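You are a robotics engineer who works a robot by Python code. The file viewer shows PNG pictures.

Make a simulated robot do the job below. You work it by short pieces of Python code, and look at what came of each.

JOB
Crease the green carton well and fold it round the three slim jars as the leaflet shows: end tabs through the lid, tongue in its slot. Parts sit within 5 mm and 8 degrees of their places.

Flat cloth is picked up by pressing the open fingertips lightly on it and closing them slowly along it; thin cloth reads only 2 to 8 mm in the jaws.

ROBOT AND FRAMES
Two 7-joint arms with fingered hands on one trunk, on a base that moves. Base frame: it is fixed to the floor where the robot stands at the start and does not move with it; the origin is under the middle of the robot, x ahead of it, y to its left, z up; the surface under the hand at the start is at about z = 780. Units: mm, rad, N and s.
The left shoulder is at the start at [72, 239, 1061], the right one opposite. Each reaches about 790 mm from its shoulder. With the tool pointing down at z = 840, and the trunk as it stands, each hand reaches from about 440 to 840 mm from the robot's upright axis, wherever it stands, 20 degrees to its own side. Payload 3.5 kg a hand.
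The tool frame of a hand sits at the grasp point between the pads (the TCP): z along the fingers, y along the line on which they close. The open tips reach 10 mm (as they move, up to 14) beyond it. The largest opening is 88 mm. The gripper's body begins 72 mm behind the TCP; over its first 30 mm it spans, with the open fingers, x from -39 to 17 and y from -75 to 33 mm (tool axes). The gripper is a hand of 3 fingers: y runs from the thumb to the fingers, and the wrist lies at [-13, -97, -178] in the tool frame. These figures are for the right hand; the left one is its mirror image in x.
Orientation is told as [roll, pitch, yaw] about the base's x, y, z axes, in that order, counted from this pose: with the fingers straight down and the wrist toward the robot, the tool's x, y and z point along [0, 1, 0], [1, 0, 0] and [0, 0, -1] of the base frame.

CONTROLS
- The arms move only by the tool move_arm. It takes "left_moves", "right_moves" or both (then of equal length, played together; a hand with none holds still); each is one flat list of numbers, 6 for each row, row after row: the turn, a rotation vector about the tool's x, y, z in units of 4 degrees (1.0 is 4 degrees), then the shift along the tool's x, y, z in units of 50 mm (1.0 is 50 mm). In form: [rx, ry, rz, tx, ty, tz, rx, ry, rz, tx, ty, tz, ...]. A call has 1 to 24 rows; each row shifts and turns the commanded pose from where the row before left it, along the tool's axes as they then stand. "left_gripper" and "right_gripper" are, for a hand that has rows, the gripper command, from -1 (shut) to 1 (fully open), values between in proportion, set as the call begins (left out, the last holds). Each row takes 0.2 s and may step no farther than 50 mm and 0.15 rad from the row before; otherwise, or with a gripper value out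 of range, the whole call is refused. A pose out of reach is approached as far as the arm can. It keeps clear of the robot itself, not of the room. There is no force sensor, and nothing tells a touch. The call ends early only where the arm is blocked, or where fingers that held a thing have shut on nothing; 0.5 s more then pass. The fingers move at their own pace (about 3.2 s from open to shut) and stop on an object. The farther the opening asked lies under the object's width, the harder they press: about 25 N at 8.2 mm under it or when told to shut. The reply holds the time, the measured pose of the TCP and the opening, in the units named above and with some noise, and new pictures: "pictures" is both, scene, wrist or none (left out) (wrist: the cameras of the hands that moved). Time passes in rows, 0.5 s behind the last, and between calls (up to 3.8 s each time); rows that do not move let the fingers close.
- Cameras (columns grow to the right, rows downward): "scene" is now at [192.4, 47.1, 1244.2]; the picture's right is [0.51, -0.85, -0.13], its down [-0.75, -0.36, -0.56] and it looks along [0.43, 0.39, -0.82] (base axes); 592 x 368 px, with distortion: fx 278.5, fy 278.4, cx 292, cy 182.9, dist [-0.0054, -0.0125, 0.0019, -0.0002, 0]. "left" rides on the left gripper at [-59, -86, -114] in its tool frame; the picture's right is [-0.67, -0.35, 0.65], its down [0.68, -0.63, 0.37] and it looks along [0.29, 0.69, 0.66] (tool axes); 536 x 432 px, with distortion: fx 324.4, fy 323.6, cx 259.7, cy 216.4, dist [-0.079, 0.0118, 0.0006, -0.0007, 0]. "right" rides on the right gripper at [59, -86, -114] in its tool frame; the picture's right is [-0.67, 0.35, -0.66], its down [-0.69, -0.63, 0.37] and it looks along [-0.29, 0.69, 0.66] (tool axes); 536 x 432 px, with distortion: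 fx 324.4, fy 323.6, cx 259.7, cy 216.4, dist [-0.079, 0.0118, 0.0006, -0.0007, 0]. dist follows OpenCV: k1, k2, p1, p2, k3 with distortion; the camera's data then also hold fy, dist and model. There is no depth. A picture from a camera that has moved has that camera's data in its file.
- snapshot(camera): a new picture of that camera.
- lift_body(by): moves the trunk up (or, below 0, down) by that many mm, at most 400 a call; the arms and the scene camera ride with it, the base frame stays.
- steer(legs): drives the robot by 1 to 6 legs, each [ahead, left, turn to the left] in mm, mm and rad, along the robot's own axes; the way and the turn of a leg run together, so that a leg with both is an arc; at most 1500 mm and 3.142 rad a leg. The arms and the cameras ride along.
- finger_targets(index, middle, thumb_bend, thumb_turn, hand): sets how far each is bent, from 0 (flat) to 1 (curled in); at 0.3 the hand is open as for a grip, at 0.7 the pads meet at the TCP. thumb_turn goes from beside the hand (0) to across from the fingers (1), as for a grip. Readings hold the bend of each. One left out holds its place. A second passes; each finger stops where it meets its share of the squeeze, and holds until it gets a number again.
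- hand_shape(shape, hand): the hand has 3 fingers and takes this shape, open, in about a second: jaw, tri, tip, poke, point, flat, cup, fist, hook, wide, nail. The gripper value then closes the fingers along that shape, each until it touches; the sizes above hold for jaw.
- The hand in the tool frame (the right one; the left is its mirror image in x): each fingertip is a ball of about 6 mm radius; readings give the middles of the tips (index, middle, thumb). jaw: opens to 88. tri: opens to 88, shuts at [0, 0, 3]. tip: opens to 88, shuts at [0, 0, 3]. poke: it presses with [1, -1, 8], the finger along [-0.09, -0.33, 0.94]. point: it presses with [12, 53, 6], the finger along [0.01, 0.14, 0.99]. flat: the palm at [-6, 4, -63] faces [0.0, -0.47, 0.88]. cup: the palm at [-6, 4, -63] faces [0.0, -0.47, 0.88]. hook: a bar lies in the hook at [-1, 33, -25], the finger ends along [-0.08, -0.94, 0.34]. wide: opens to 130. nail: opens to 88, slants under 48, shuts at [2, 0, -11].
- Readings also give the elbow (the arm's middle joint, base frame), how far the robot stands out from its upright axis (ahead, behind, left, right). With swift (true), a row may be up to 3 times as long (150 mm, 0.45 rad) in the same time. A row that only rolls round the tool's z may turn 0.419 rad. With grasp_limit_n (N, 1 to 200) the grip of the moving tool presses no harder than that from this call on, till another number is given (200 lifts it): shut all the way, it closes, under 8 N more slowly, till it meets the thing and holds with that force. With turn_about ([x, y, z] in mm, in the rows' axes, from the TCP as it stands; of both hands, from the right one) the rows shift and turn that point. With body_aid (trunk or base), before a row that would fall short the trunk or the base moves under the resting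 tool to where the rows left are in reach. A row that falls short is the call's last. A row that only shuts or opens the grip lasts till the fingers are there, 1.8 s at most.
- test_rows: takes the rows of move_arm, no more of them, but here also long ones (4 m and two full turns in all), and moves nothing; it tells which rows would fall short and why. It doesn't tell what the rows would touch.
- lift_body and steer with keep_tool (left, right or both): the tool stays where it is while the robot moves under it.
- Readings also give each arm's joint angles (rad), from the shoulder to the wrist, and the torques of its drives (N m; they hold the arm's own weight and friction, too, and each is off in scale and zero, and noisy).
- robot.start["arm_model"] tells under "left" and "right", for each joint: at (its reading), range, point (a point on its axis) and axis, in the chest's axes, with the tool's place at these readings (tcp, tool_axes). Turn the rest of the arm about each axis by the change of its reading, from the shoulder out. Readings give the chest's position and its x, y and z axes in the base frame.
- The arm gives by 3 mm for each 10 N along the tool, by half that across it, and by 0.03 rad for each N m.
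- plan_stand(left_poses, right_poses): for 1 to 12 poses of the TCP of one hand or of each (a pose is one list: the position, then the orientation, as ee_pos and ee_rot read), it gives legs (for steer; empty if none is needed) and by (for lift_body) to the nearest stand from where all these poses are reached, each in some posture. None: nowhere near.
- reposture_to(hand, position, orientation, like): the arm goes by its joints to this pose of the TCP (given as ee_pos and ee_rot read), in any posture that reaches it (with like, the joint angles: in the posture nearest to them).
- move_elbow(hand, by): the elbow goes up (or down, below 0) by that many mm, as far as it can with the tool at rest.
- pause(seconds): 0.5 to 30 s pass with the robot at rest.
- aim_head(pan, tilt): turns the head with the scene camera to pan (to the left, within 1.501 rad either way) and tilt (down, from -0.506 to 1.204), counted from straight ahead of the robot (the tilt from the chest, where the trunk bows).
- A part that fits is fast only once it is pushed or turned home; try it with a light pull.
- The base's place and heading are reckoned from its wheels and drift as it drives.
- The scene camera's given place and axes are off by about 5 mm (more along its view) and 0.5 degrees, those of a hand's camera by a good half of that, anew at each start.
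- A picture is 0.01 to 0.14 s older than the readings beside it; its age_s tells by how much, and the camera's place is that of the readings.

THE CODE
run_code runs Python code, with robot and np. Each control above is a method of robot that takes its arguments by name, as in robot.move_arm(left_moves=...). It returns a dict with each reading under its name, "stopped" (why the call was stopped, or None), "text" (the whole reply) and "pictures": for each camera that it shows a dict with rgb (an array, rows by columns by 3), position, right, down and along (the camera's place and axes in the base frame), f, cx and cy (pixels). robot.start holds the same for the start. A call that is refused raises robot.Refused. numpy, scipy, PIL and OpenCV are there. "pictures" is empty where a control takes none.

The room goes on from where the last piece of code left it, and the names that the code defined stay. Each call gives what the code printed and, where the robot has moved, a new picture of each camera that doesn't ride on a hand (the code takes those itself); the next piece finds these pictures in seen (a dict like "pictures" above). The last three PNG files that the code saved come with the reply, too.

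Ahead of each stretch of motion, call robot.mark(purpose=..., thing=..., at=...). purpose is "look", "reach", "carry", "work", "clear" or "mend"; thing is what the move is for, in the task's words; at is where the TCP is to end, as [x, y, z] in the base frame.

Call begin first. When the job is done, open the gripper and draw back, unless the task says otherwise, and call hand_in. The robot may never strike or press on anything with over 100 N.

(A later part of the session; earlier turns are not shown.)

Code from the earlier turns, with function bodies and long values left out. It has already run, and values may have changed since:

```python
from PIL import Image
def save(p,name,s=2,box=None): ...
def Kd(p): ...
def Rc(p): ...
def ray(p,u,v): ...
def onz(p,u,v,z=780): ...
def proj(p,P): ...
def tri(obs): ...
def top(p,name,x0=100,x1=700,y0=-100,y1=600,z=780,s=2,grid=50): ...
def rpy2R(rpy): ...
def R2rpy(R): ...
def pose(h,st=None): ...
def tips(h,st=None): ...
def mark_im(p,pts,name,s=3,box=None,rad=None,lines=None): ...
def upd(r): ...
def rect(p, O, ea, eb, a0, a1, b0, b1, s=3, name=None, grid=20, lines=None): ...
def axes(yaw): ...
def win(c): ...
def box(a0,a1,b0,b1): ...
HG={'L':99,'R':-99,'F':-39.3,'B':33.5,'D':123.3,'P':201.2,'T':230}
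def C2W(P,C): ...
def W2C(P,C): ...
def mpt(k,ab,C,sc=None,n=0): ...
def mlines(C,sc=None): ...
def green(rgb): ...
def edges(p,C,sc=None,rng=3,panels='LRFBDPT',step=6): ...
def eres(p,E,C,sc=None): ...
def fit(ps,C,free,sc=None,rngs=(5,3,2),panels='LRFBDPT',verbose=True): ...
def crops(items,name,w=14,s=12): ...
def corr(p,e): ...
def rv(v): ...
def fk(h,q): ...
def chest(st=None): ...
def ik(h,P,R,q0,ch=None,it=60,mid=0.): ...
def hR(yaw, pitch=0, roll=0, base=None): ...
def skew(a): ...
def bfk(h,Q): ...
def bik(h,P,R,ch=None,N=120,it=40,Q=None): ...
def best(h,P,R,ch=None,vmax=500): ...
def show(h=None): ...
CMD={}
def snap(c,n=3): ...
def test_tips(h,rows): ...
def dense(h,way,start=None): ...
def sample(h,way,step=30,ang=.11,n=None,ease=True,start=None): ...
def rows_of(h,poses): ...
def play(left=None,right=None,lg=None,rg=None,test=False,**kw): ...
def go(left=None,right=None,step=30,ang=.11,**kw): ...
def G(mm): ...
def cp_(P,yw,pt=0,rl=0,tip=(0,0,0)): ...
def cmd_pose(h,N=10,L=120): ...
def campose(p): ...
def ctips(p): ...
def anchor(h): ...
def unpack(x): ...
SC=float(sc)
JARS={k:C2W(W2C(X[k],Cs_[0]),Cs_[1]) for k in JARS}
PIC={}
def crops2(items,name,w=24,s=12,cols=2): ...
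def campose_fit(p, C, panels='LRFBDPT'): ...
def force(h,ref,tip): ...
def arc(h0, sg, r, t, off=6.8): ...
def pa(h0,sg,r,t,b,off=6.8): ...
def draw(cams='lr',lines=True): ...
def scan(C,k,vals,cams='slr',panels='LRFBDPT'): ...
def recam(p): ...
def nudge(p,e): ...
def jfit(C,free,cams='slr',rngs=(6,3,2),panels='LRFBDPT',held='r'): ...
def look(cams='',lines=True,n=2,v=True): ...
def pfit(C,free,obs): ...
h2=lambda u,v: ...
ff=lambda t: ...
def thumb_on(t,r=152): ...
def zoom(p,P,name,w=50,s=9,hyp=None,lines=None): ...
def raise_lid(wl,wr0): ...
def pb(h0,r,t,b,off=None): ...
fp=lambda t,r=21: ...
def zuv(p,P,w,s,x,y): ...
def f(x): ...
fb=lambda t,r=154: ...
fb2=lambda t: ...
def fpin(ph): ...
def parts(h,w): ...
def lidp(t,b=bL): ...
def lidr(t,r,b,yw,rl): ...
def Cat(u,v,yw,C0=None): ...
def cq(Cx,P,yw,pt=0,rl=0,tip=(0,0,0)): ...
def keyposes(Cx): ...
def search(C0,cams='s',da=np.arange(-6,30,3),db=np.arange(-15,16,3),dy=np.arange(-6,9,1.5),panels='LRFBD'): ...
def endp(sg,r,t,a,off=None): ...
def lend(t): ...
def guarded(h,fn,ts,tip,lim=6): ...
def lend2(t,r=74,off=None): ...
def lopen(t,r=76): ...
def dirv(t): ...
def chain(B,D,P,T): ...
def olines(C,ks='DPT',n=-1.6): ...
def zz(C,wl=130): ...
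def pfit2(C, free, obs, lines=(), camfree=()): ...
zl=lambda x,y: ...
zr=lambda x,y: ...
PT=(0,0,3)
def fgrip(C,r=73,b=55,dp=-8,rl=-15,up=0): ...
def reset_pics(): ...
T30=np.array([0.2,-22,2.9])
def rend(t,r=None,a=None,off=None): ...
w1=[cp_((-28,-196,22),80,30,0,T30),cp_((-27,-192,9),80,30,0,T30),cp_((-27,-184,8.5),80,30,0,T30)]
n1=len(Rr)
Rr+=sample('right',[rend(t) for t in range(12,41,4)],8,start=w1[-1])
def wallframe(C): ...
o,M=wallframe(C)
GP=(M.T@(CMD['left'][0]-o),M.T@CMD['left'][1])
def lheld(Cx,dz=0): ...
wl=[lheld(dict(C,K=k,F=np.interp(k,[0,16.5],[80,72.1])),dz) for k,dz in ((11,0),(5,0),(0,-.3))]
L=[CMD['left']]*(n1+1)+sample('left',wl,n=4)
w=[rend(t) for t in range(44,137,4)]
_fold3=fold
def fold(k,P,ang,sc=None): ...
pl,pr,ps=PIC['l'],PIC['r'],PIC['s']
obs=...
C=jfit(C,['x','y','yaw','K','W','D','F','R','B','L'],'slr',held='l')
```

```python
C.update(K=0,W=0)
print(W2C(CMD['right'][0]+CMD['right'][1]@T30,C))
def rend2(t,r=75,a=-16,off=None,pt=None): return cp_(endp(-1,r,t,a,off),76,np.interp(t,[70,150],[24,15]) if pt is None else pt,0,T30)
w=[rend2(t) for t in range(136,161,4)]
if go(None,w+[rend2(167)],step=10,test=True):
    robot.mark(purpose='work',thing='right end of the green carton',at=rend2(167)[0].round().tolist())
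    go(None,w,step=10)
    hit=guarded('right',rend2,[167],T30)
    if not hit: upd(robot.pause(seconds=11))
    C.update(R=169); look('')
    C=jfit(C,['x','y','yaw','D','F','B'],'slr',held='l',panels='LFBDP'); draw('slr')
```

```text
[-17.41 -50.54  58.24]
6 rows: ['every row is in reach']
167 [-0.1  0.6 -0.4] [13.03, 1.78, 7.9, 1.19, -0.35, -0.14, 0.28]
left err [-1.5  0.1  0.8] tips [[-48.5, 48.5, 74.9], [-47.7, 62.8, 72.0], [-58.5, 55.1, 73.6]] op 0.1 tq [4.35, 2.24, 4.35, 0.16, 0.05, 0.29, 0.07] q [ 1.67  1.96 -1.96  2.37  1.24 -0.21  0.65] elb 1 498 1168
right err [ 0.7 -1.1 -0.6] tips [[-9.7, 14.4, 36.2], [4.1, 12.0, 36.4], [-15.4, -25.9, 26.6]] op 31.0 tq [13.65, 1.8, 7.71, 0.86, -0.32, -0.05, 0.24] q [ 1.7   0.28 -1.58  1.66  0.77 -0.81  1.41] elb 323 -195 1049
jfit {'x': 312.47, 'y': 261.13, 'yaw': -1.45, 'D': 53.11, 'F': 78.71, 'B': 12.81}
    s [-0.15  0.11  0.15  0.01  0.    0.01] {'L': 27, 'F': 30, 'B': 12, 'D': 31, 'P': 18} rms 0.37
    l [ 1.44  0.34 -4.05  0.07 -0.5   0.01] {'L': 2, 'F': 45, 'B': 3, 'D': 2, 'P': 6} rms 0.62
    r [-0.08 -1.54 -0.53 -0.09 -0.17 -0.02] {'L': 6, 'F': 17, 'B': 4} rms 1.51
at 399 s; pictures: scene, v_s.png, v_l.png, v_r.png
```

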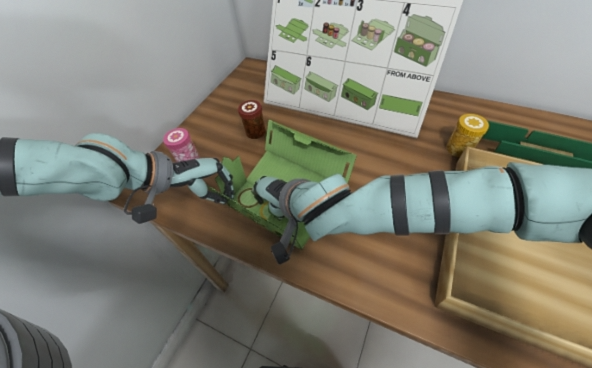

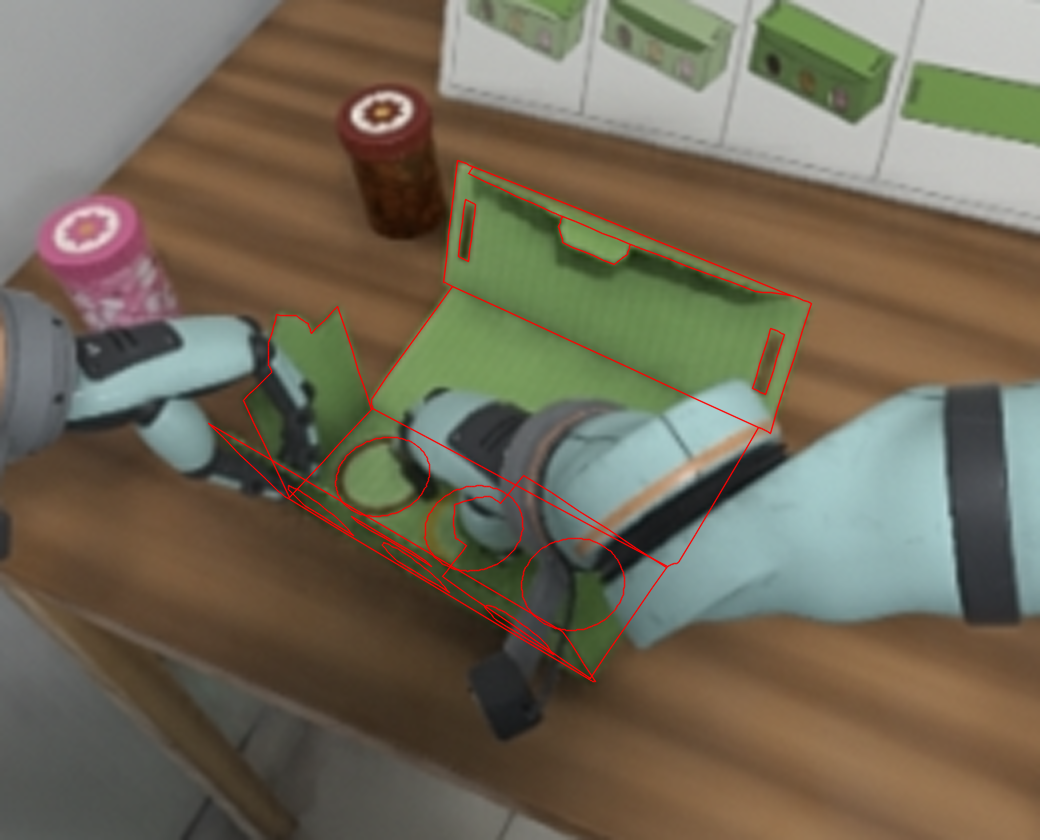

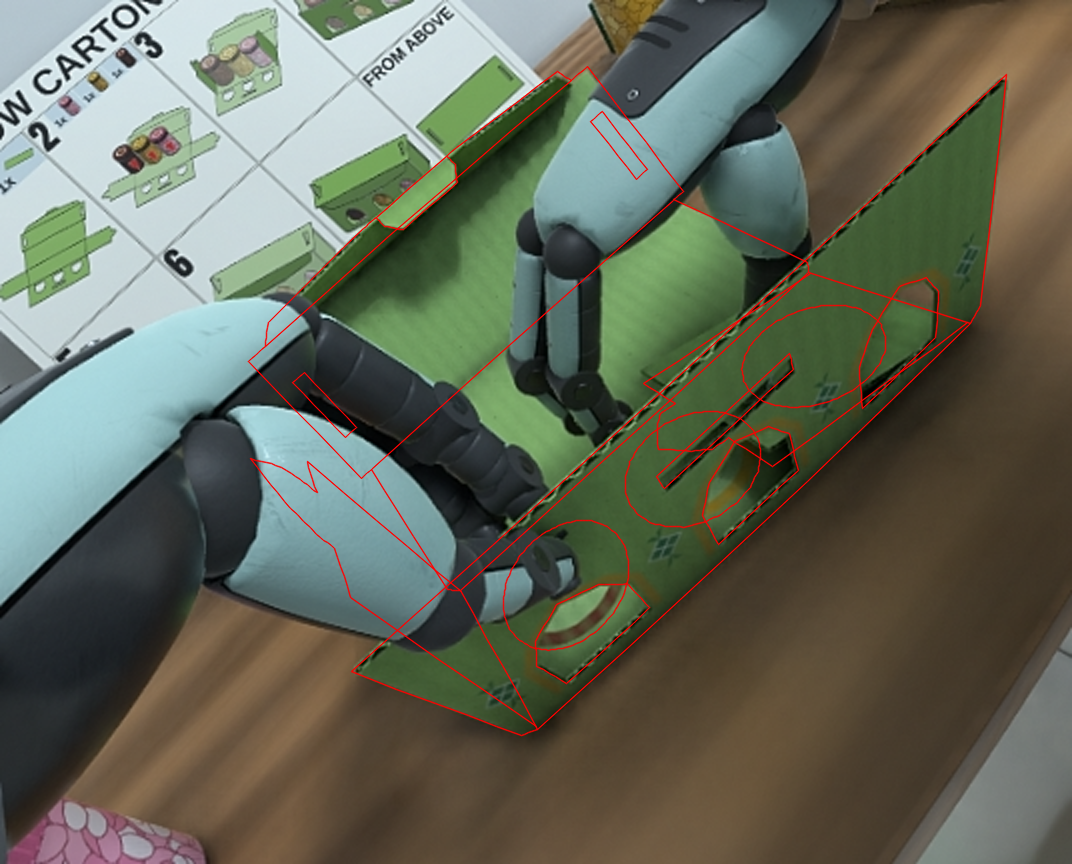

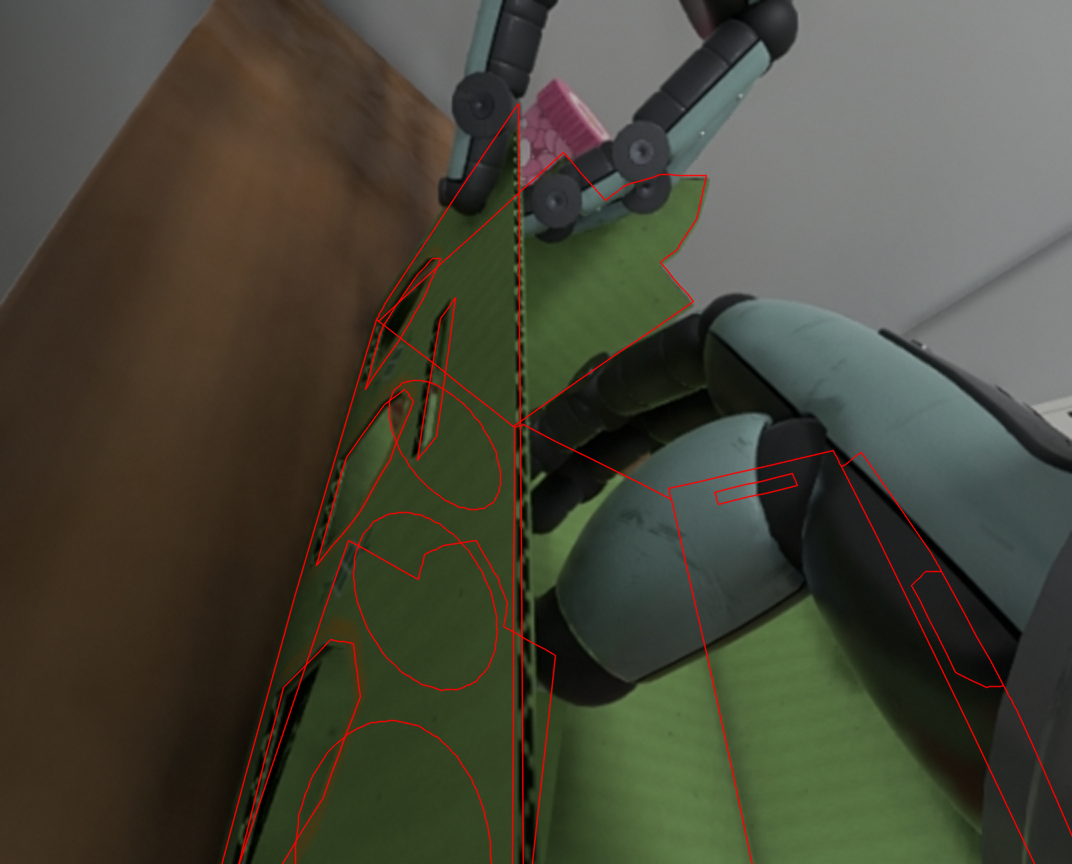

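```python
play(None,[rend2(170)]); upd(robot.pause(seconds=4))
go(None,[rend2(t) for t in range(164,83,-4)],step=11)
look('')
C=scan(C,'R',np.arange(80,110,1.),'slr','R')
C=jfit(C,['x','y','yaw','D','F','B','R','L'],'slr',held='l'); draw('slr')
```

```text
left err [-1.5 -0.2  0.7] tips [[-48.9, 47.1, 74.7], [-48.0, 61.4, 71.9], [-58.9, 53.8, 73.5]] op 0.1 tq [4.63, 2.56, 4.31, 0.14, 0.01, 0.23, 0.09] q [ 1.66  1.96 -1.96  2.37  1.23 -0.21  0.66] elb 1 498 1168
right err [-0.  -0.8 -1.2] tips [[-10.9, -73.4, 88.4], [2.9, -75.8, 88.8], [-16.0, -112.2, 73.8]] op 31.0 tq [13.4, 1.83, 7.52, 1.32, -0.3, 0.05, 0.15] q [ 1.61  0.61 -1.51  2.1   0.59 -0.91  1.52] elb 330 -301 1057
scan R 97.0 22 10
jfit {'x': 311.21, 'y': 260.26, 'yaw': -1.38, 'D': 53.12, 'F': 79.54, 'B': 12.31, 'R': 100.38, 'L': 92.8}
    s [-0.04 -0.02 -0.3  -0.02  0.01  0.01] {'L': 25, 'R': 5, 'F': 36, 'B': 15, 'D': 32, 'P': 19} rms 0.35
    l [ 2.16  0.22 -2.64 -0.03 -0.02 -0.02] {'L': 1, 'R': 14, 'F': 42, 'B': 11, 'D': 22, 'P': 4} rms 0.57
    r [-1.08 -0.08 -0.59 -0.1  -0.02 -0.06] {'L': 20, 'R': 2, 'F': 29, 'B': 21, 'D': 19, 'P': 1} rms 0.56
at 406 s; pictures: scene, v_s.png, v_l.png, v_r.png
```

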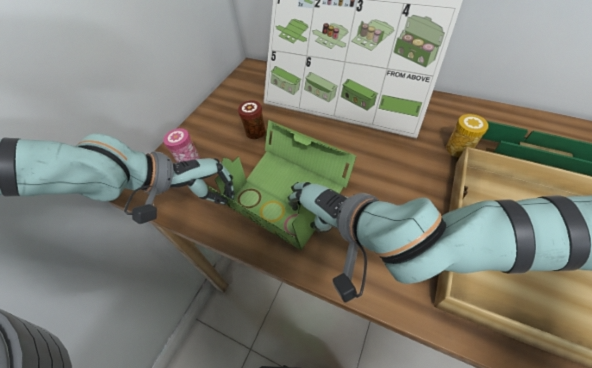

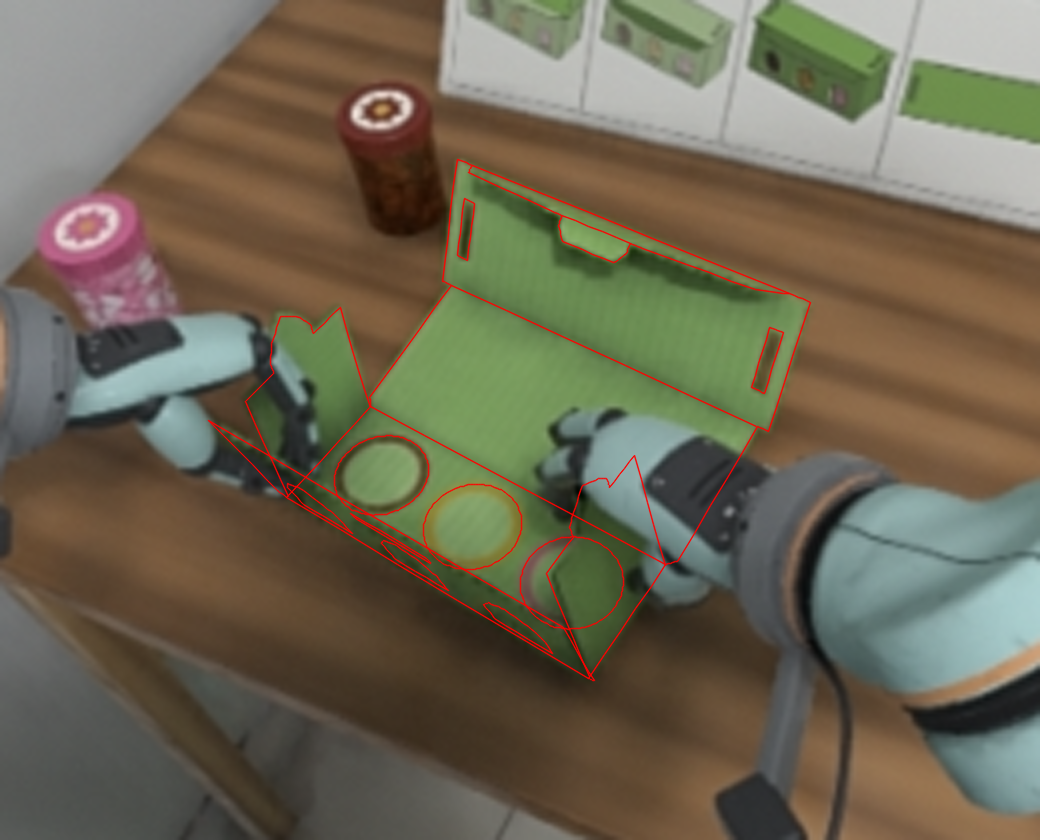

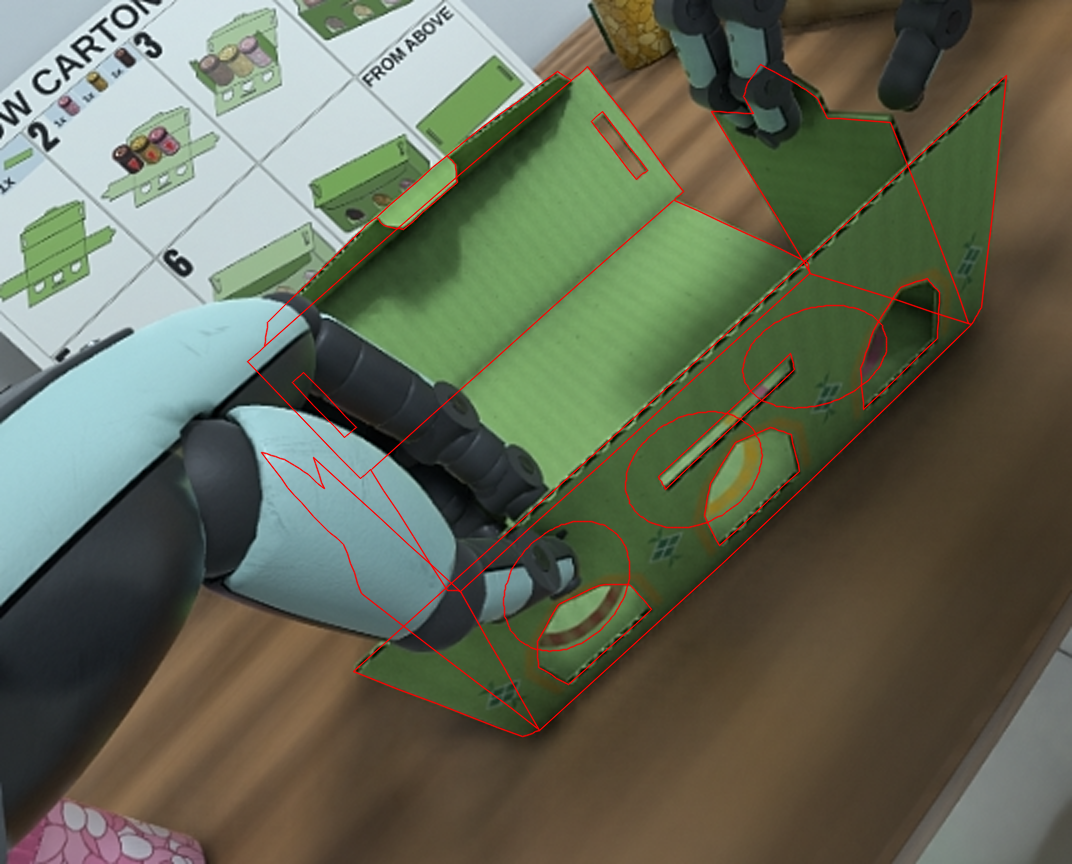

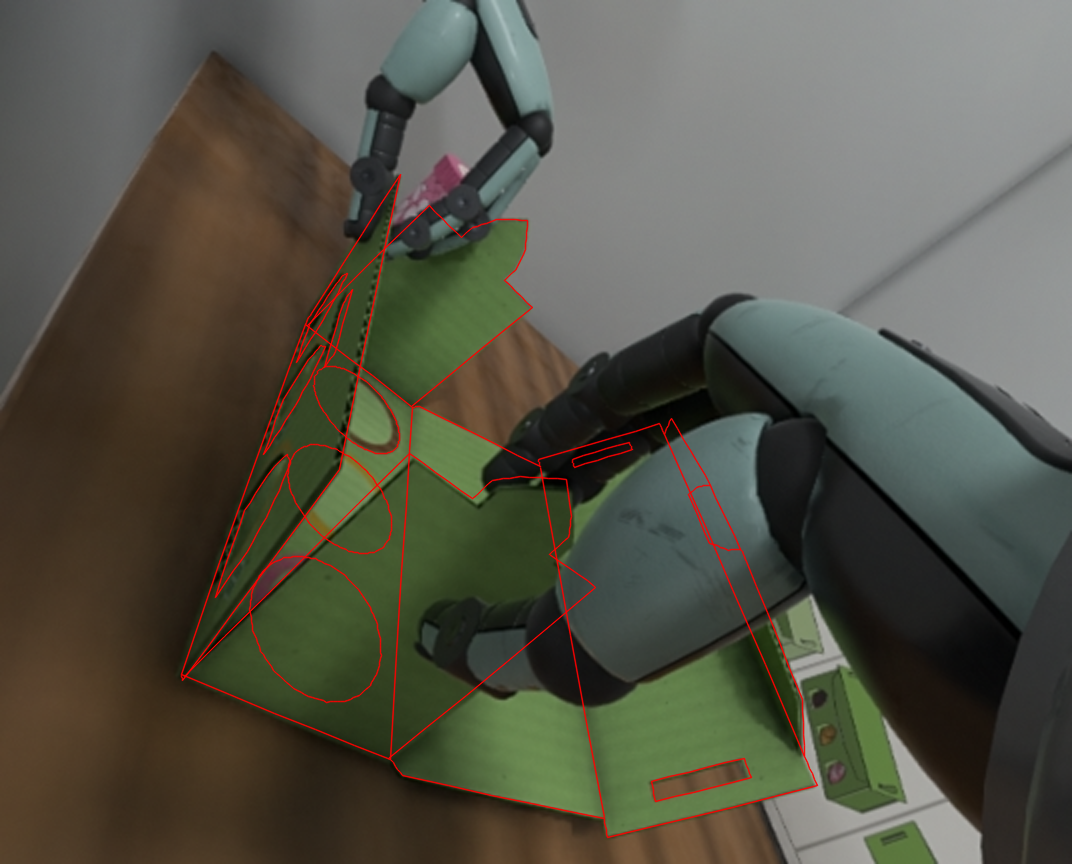

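```python
ea,eb=axes(C['yaw']); P0,R0=CMD['right']
robot.mark(purpose='work',thing='right end of the green carton',at=(P0-eb*14).round().tolist())
go(None,[(P0-eb*14,R0)],step=4.5)
look('',v=False); Cx=scan(C,'R',np.arange(85,98,1.),'slr','R'); Cx=jfit(Cx,['x','y','yaw','D','F','B','R','L'],'slr',held='l')
go(None,[(P0-eb*7+[0,0,4],R0)],step=6)
look(''); C=scan(Cx,'R',np.arange(85,102,1.),'slr','R'); C=jfit(C,['x','y','yaw','D','F','B','R','L'],'slr',held='l'); draw('slr')
```

```text
scan R 90.0 22 11
jfit {'x': 311.12, 'y': 259.97, 'yaw': -1.3, 'D': 53.46, 'F': 79.27, 'B': 12.2, 'R': 91.97, 'L': 92.79}
    s [-0.13  0.   -0.25 -0.02  0.02  0.01] {'L': 25, 'R': 5, 'F': 35, 'B': 15, 'D': 32, 'P': 20} rms 0.36
    l [ 1.88 -0.11 -3.13 -0.05 -0.07  0.07] {'L': 1, 'R': 16, 'F': 40, 'B': 11, 'D': 21, 'P': 4} rms 0.50
    r [-0.27  0.09 -0.68 -0.13 -0.04 -0.08] {'L': 20, 'R': 4, 'F': 22, 'B': 22, 'D': 20, 'P': 2} rms 0.52
left err [-1.5 -0.1  0.7] tips [[-47.5, 48.2, 74.7], [-46.6, 62.5, 71.9], [-57.5, 54.9, 73.5]] op 0.1 tq [4.48, 2.06, 4.38, 0.08, 0.04, 0.28, 0.08] q [ 1.66  1.96 -1.96  2.37  1.23 -0.21  0.66] elb 1 498 1168
right err [ 0.9  0.4 -0.7] tips [[-8.8, -78.3, 93.0], [5.0, -80.7, 93.3], [-14.0, -117.1, 78.4]] op 31.0 tq [12.37, 2.53, 7.53, 0.96, -0.35, -0.02, 0.22] q [ 1.61  0.63 -1.5   2.12  0.6  -0.91  1.51] elb 331 -306 1061
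scan R 89.0 26 15
jfit {'x': 310.98, 'y': 260.1, 'yaw': -1.44, 'D': 53.6, 'F': 79.4, 'B': 12.09, 'R': 91.85, 'L': 92.75}
    s [-0.11 -0.03 -0.36 -0.02  0.02  0.01] {'L': 25, 'R': 8, 'F': 36, 'B': 14, 'D': 32, 'P': 20} rms 0.34
    l [ 2.14  0.07 -3.23 -0.06 -0.02  0.03] {'L': 1, 'R': 16, 'F': 40, 'B': 11, 'D': 22, 'P': 4} rms 0.68
    r [-0.45  0.12 -0.81 -0.19 -0.17 -0.04] {'L': 22, 'R': 5, 'F': 28, 'B': 21, 'D': 20, 'P': 4} rms 0.44
at 408 s; pictures: scene, v_s.png, v_l.png, v_r.png
```

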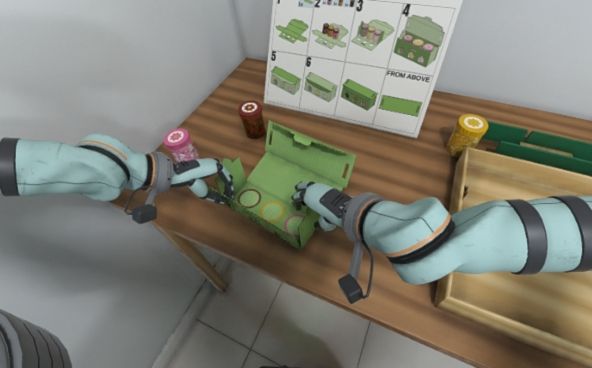

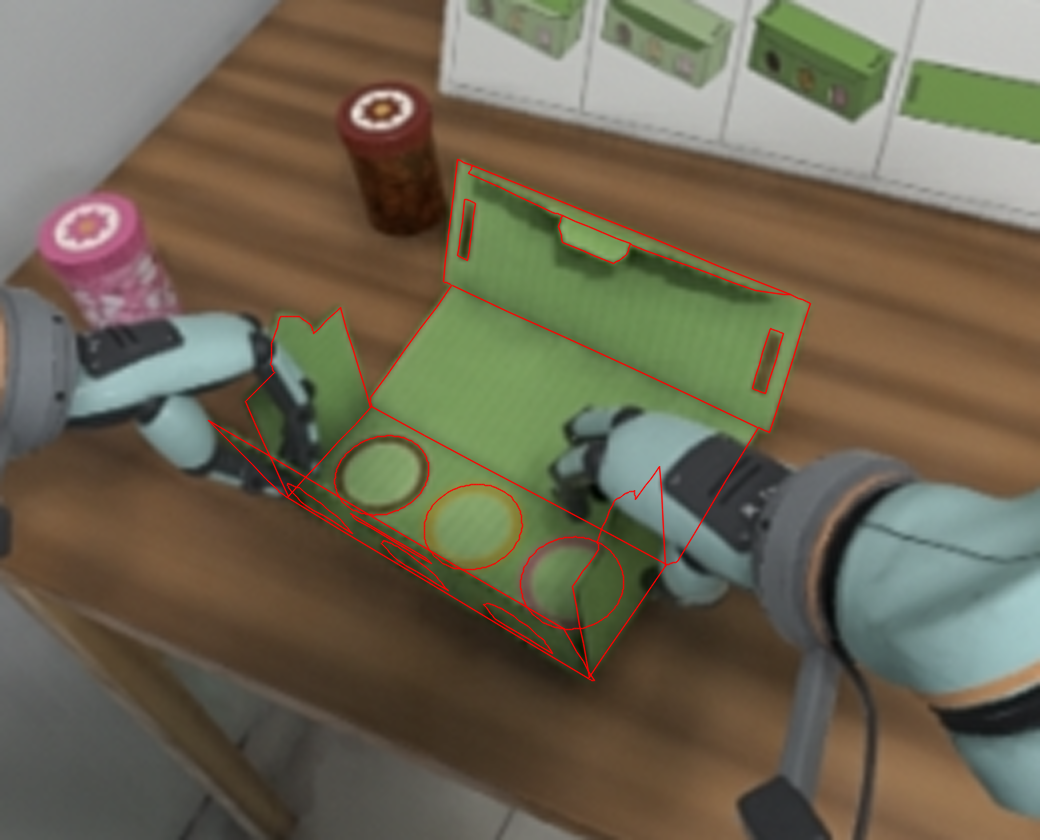

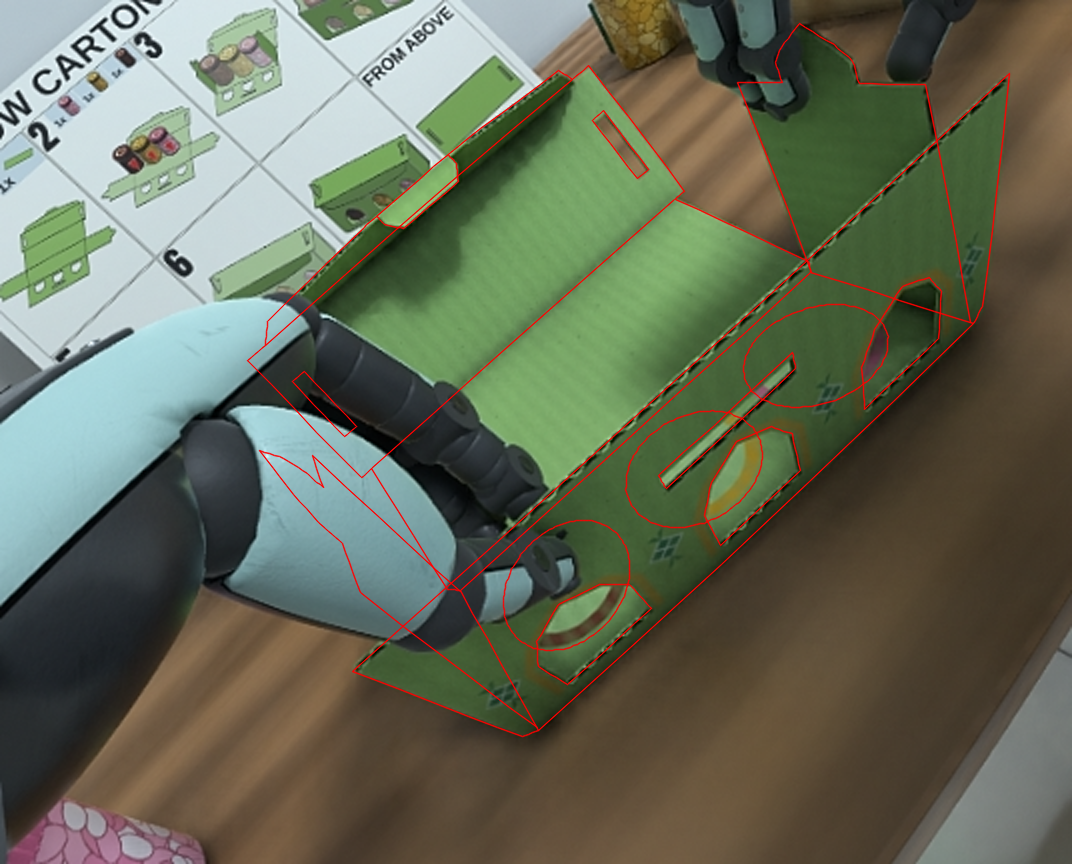

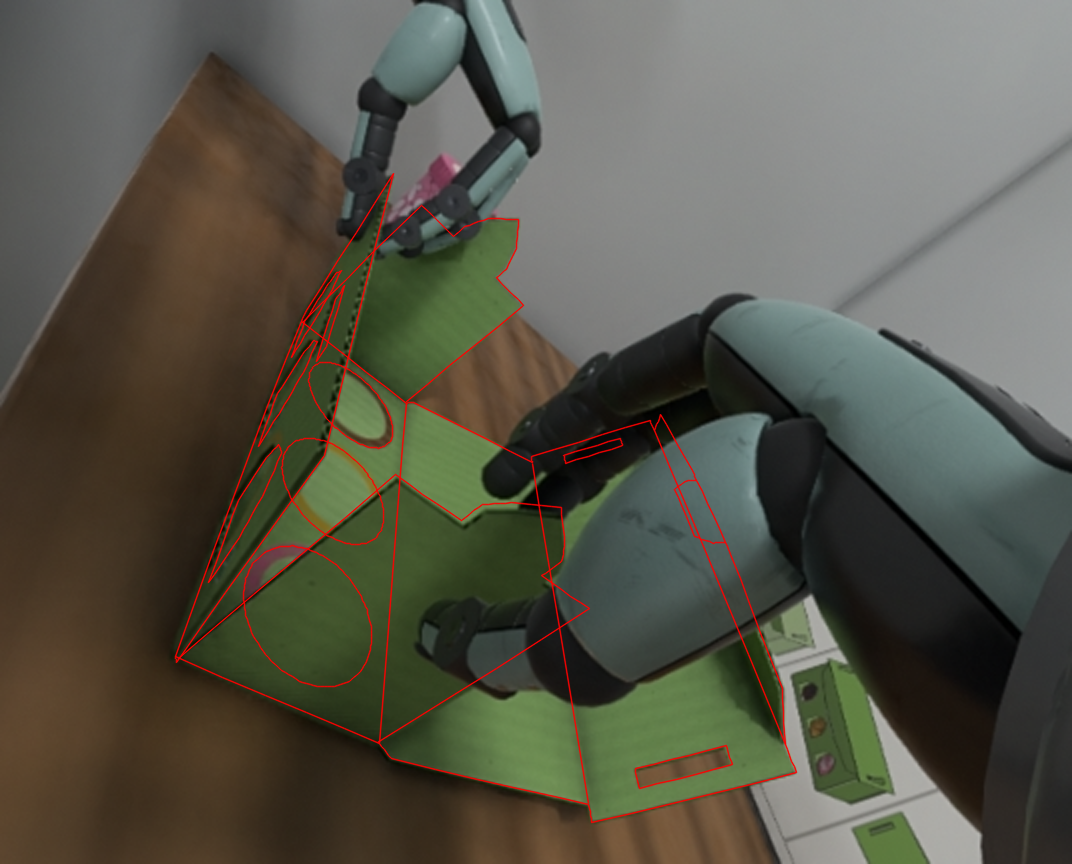

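```python
def jarlines(j,r=23,rc=24.3,h=81,hc=67,z0=780):
    th=np.linspace(0,2*np.pi,37); f=lambda r,z:np.c_[j[0]+r*np.cos(th),j[1]+r*np.sin(th),np.full(37,z0+z)]
    return [f(r,0),f(rc,hc),f(rc,h)]
ps=snap('scene',4)
ims=[zoom(ps,np.r_[JARS[k][:2],820],None,36,7,lines=jarlines(JARS[k])) for k in ('pink','brown','yellow')]
Image.fromarray(np.hstack(ims)).save('jars.png')
zoom(ps,np.r_[JARS['yellow'][:2],820],'y.png',90,5)
print(JARS)
for yw,pt in ((0,0),(-10,-4),(-15,0),(0,-8)):
    print('pink place',yw,pt,best('left',*cq(C,(0,-61.5,58),yw,pt,0,PT)),'| high',best('left',*cq(C,(0,-30,195),yw,pt,0,PT)))
print('brown place',best('left',*cq(C,(0,61.5,58),0,0,0,PT)))
print('yellow place',best('right',*cq(C,(0,0,58),65,0,0,PT)),best('right',*cq(C,(0,0,58),40,0,0,PT)))
def wq(P,yw,pt=0,rl=0,tip=PT): R=hR(yw,pt,rl,base=0); return (np.array(P,float)-R@np.array(tip,float),R)
for k,h,yw in (('pink','left',30),('brown','left',20),('yellow','right',22)):
    for pt in (-4,0,6): print(k,pt,best(h,*wq(np.r_[JARS[k][:2],838],yw,pt)))
```

```text
{'brown': array([486.09, 436.88, 860.99]), 'pink': array([327.95, 523.75, 860.99]), 'yellow': array([662.36, -17.31, 860.99])}
pink place 0 0 mg 0.07 [ 0.79  1.01 -0.66  2.44  1.25 -1.89  1.65] elbow u 141 v 440 z 947 | worst v 456 | high mg 0.08 [ 1.08  1.23 -0.42  2.43  1.86 -2.01  1.71] elbow u 160 v 463 z 1049 | worst v 474
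pink place -10 -4 mg 0.13 [ 0.87  1.11 -0.72  2.39  1.35 -1.68  1.42] elbow u 148 v 453 z 981 | worst v 462 | high mg 0.16 [ 1.03  1.16 -0.33  2.35  1.97 -2.05  1.49] elbow u 165 v 456 z 1029 | worst v 476
pink place -15 0 mg 0.10 [ 2.27  1.15 -2.45  2.41  0.56 -0.73  2.08] elbow u 203 v 384 z 1239 | worst v 470 | high mg 0.23 [-0.39  2.31  0.75  2.29  1.77 -0.74  1.  ] elbow u 75 v 433 z 1257 | worst v 484
pink place 0 -8 mg 0.15 [ 0.87  0.99 -0.68  2.36  1.47 -1.97  1.68] elbow u 161 v 433 z 958 | worst v 450 | high mg 0.18 [ 1.23  1.27 -0.57  2.33  1.99 -2.    1.69] elbow u 170 v 460 z 1078 | worst v 466
brown place mg 0.28 [-0.87  2.28  0.69  2.2   0.91 -0.61  1.59] elbow u 101 v 453 z 1204 | worst v 505
yellow place mg 0.57 [ 1.85  0.17 -1.53  1.47  1.33 -1.06  1.31] elbow u 316 v -152 z 1091 | worst v -33 mg 0.47 [ 2.04  0.06 -1.68  1.43  1.42 -1.23  1.93] elbow u 294 v -111 z 1132 | worst v 9
pink -4 mg 0.72 [ 0.41  0.88  0.27  1.8   1.29 -1.9   0.99] elbow u 60 v 445 z 898 | worst v 509
pink 0 mg 0.67 [ 0.3   1.15  0.1   1.84  1.28 -1.54  1.07] elbow u 28 v 486 z 956 | worst v 511
pink 6 mg 0.61 [ 0.2   1.26  0.05  1.91  1.15 -1.31  1.14] elbow u 8 v 498 z 982 | worst v 512
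brown -4 mg 1.13 [ 0.93  0.86 -0.29  1.39  1.21 -1.64  0.95] elbow u 186 v 407 z 951 | worst v 445
brown 0 mg 1.06 [ 0.87  0.84 -0.24  1.45  1.12 -1.6   0.94] elbow u 176 v 407 z 937 | worst v 452
brown 6 mg 0.97 [ 0.79  0.79 -0.16  1.54  0.99 -1.53  0.91] elbow u 161 v 404 z 916 | worst v 460
yellow -4 mg 0.83 [ 1.66  0.61 -1.45  0.86  1.66 -1.02  0.82] elbow u 333 v -293 z 1074 | worst v -107
yellow 0 mg 0.94 [ 1.67  0.66 -1.51  0.98  1.55 -0.93  0.92] elbow u 331 v -309 z 1079 | worst v -93
yellow 6 mg 1.08 [ 1.58  0.71 -1.39  1.11  1.29 -0.91  1.06] elbow u 326 v -331 z 1063 | worst v -77
at 408 s; pictures: jars.png, y.png
```

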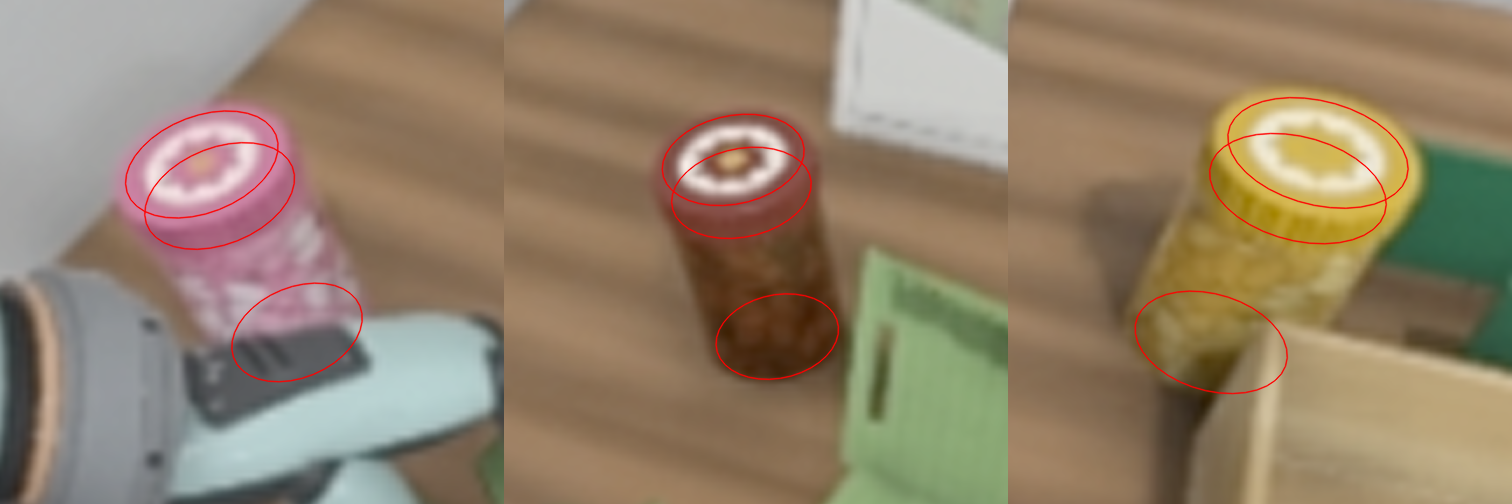

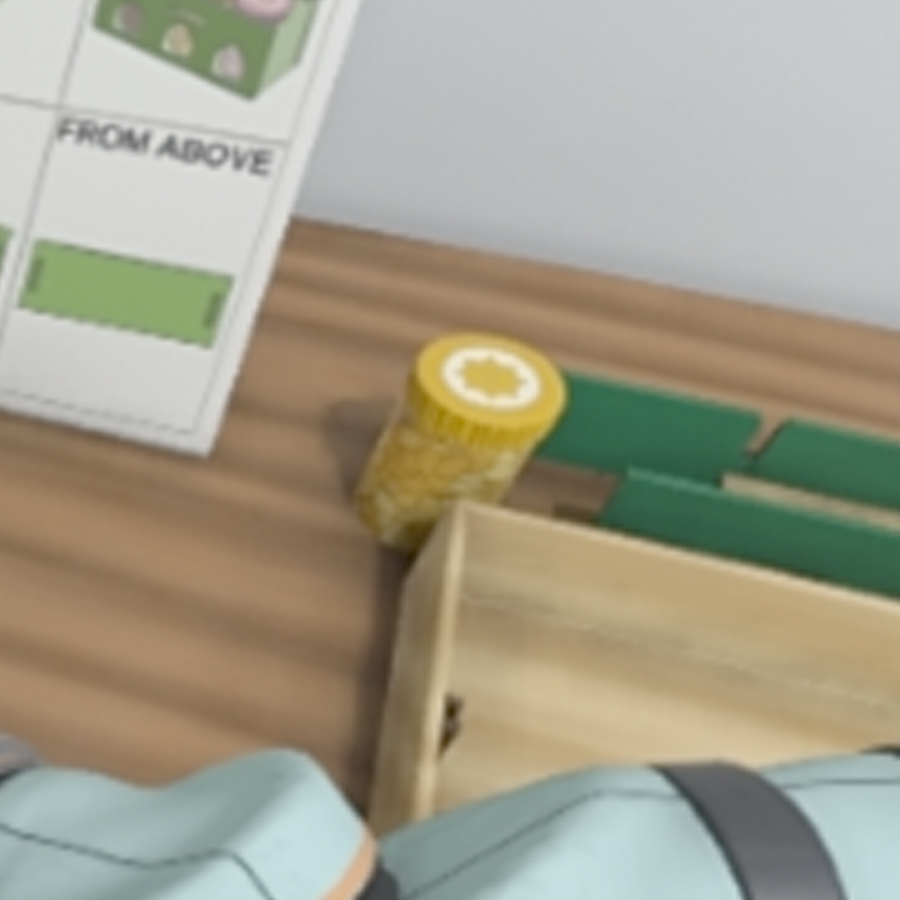

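```python
Py=np.r_[JARS['yellow'][:2],820]
for nm,(x,y),z in (('far board foot',(540,463),780),('far board foot2',(720,487),780)): print(nm,onz(ps,*zuv(ps,Py,90,5,x,y),z))
for z in (815,825,835): print(z,onz(ps,*zuv(ps,Py,90,5,570,373),z),onz(ps,*zuv(ps,Py,90,5,760,412),z))
Cn=Cat(386,204,7.5); Cn['F']=74
def mixC(A,B,s,**kw): return dict(A,**{k:A[k]+(B[k]-A[k])*s for k in ('x','y','yaw','F')},**kw)
o,M=wallframe(C); GP=(M.T@(CMD['left'][0]-o),M.T@CMD['left'][1])
wl=[lheld(mixC(C,Cn,.08,K=3)),lheld(mixC(C,Cn,.5,K=4)),lheld(mixC(C,Cn,.95,K=2.5)),lheld(Cn,.5)]
P0,R0=CMD['right']
yp=np.r_[JARS['yellow'][:2],840]
wr=[(P0+[0,0,34],R0),wq((430,60,925),52,14),wq((590,-28,925),28,6),wq(yp+[-12,-5,62],22,2)]
Rr=sample('right',wr[:1],14,ease=False); n1=len(Rr); Rr+=sample('right',wr[1:],32,.1,start=wr[0])
L=[CMD['left']]*(n1+1)+sample('left',wl,n=len(Rr)-n1-1)
play(L,Rr,test=True)
```

```text
far board foot [722.17 -58.95 780.  ]
far board foot2 [ 744.12 -131.3   780.  ]
815 [744.64 -52.61 815.  ] [ 756.27 -128.41  815.  ]
825 [730.63 -50.8  825.  ] [ 742.   -124.93  825.  ]
835 [716.63 -48.98 835.  ] [ 727.74 -121.45  835.  ]
18 rows: ['every row is in reach']
at 408 s; pictures: scene
```

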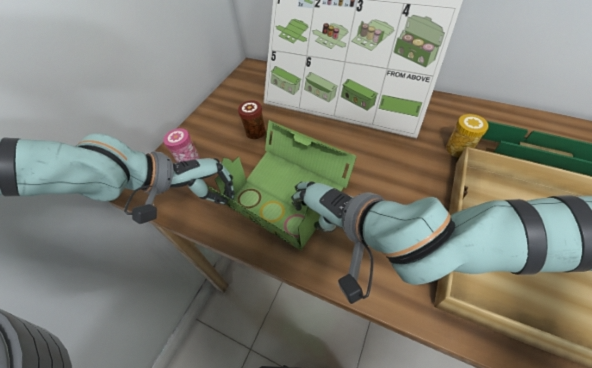

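```python
robot.mark(purpose='carry',thing='green carton',at=wl[-1][0].round().tolist())
play(L,Rr,rg=G(74))
C=dict(Cn); look('')
C=jfit(C,['x','y','yaw'],'s',rngs=(10,6,3))
C=jfit(C,['x','y','yaw','K','W','D','F','B','R','L'],'sl',held='l'); draw('slr')
```

```text
left err [-1.6 -1.2  0.4] tips [[-54.4, 47.2, 74.0], [-53.3, 61.5, 71.2], [-63.0, 54.2, 71.8]] op 0.1 tq [4.03, 4.45, 3.81, 0.04, -0.14, -0.14, 0.08] q [ 1.5   1.88 -1.82  2.44  0.2  -0.4   1.86] elb 26 499 1160
right err [-0.  -0.3  0.7] tips [[299.0, -300.3, 121.8], [301.8, -314.3, 122.2], [215.4, -327.3, 121.1]] op 74.1 tq [17.65, 2.88, 6.77, -2.42, -0.24, -0.03, 0.2] q [ 1.84  0.81 -1.63  1.2   1.62 -0.95  1.04] elb 322 -338 1137
jfit {'x': 354.67, 'y': 246.59, 'yaw': 9.47}
    s [-0.   -0.   -1.02 -0.06  0.07  0.  ] {'L': 3, 'R': 12, 'F': 20, 'B': 23, 'D': 15, 'P': 6, 'T': 3} rms 1.47
jfit {'x': 353.32, 'y': 252.86, 'yaw': 7.38, 'K': -3.75, 'W': -2.97, 'D': 56.05, 'F': 80.22, 'B': 17.18, 'R': 82.08, 'L': 85.49}
    s [-0.21 -0.18  2.38  0.01 -0.03  0.02] {'L': 17, 'R': 23, 'F': 11, 'B': 24, 'D': 25, 'P': 18} rms 0.83
    l [ 3.36  1.73  0.17  2.2   1.5  -1.04] {'L': 1, 'R': 11, 'F': 19, 'B': 9, 'D': 6, 'P': 8} rms 1.53
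at 413 s; pictures: scene, v_s.png, v_l.png, v_r.png
```

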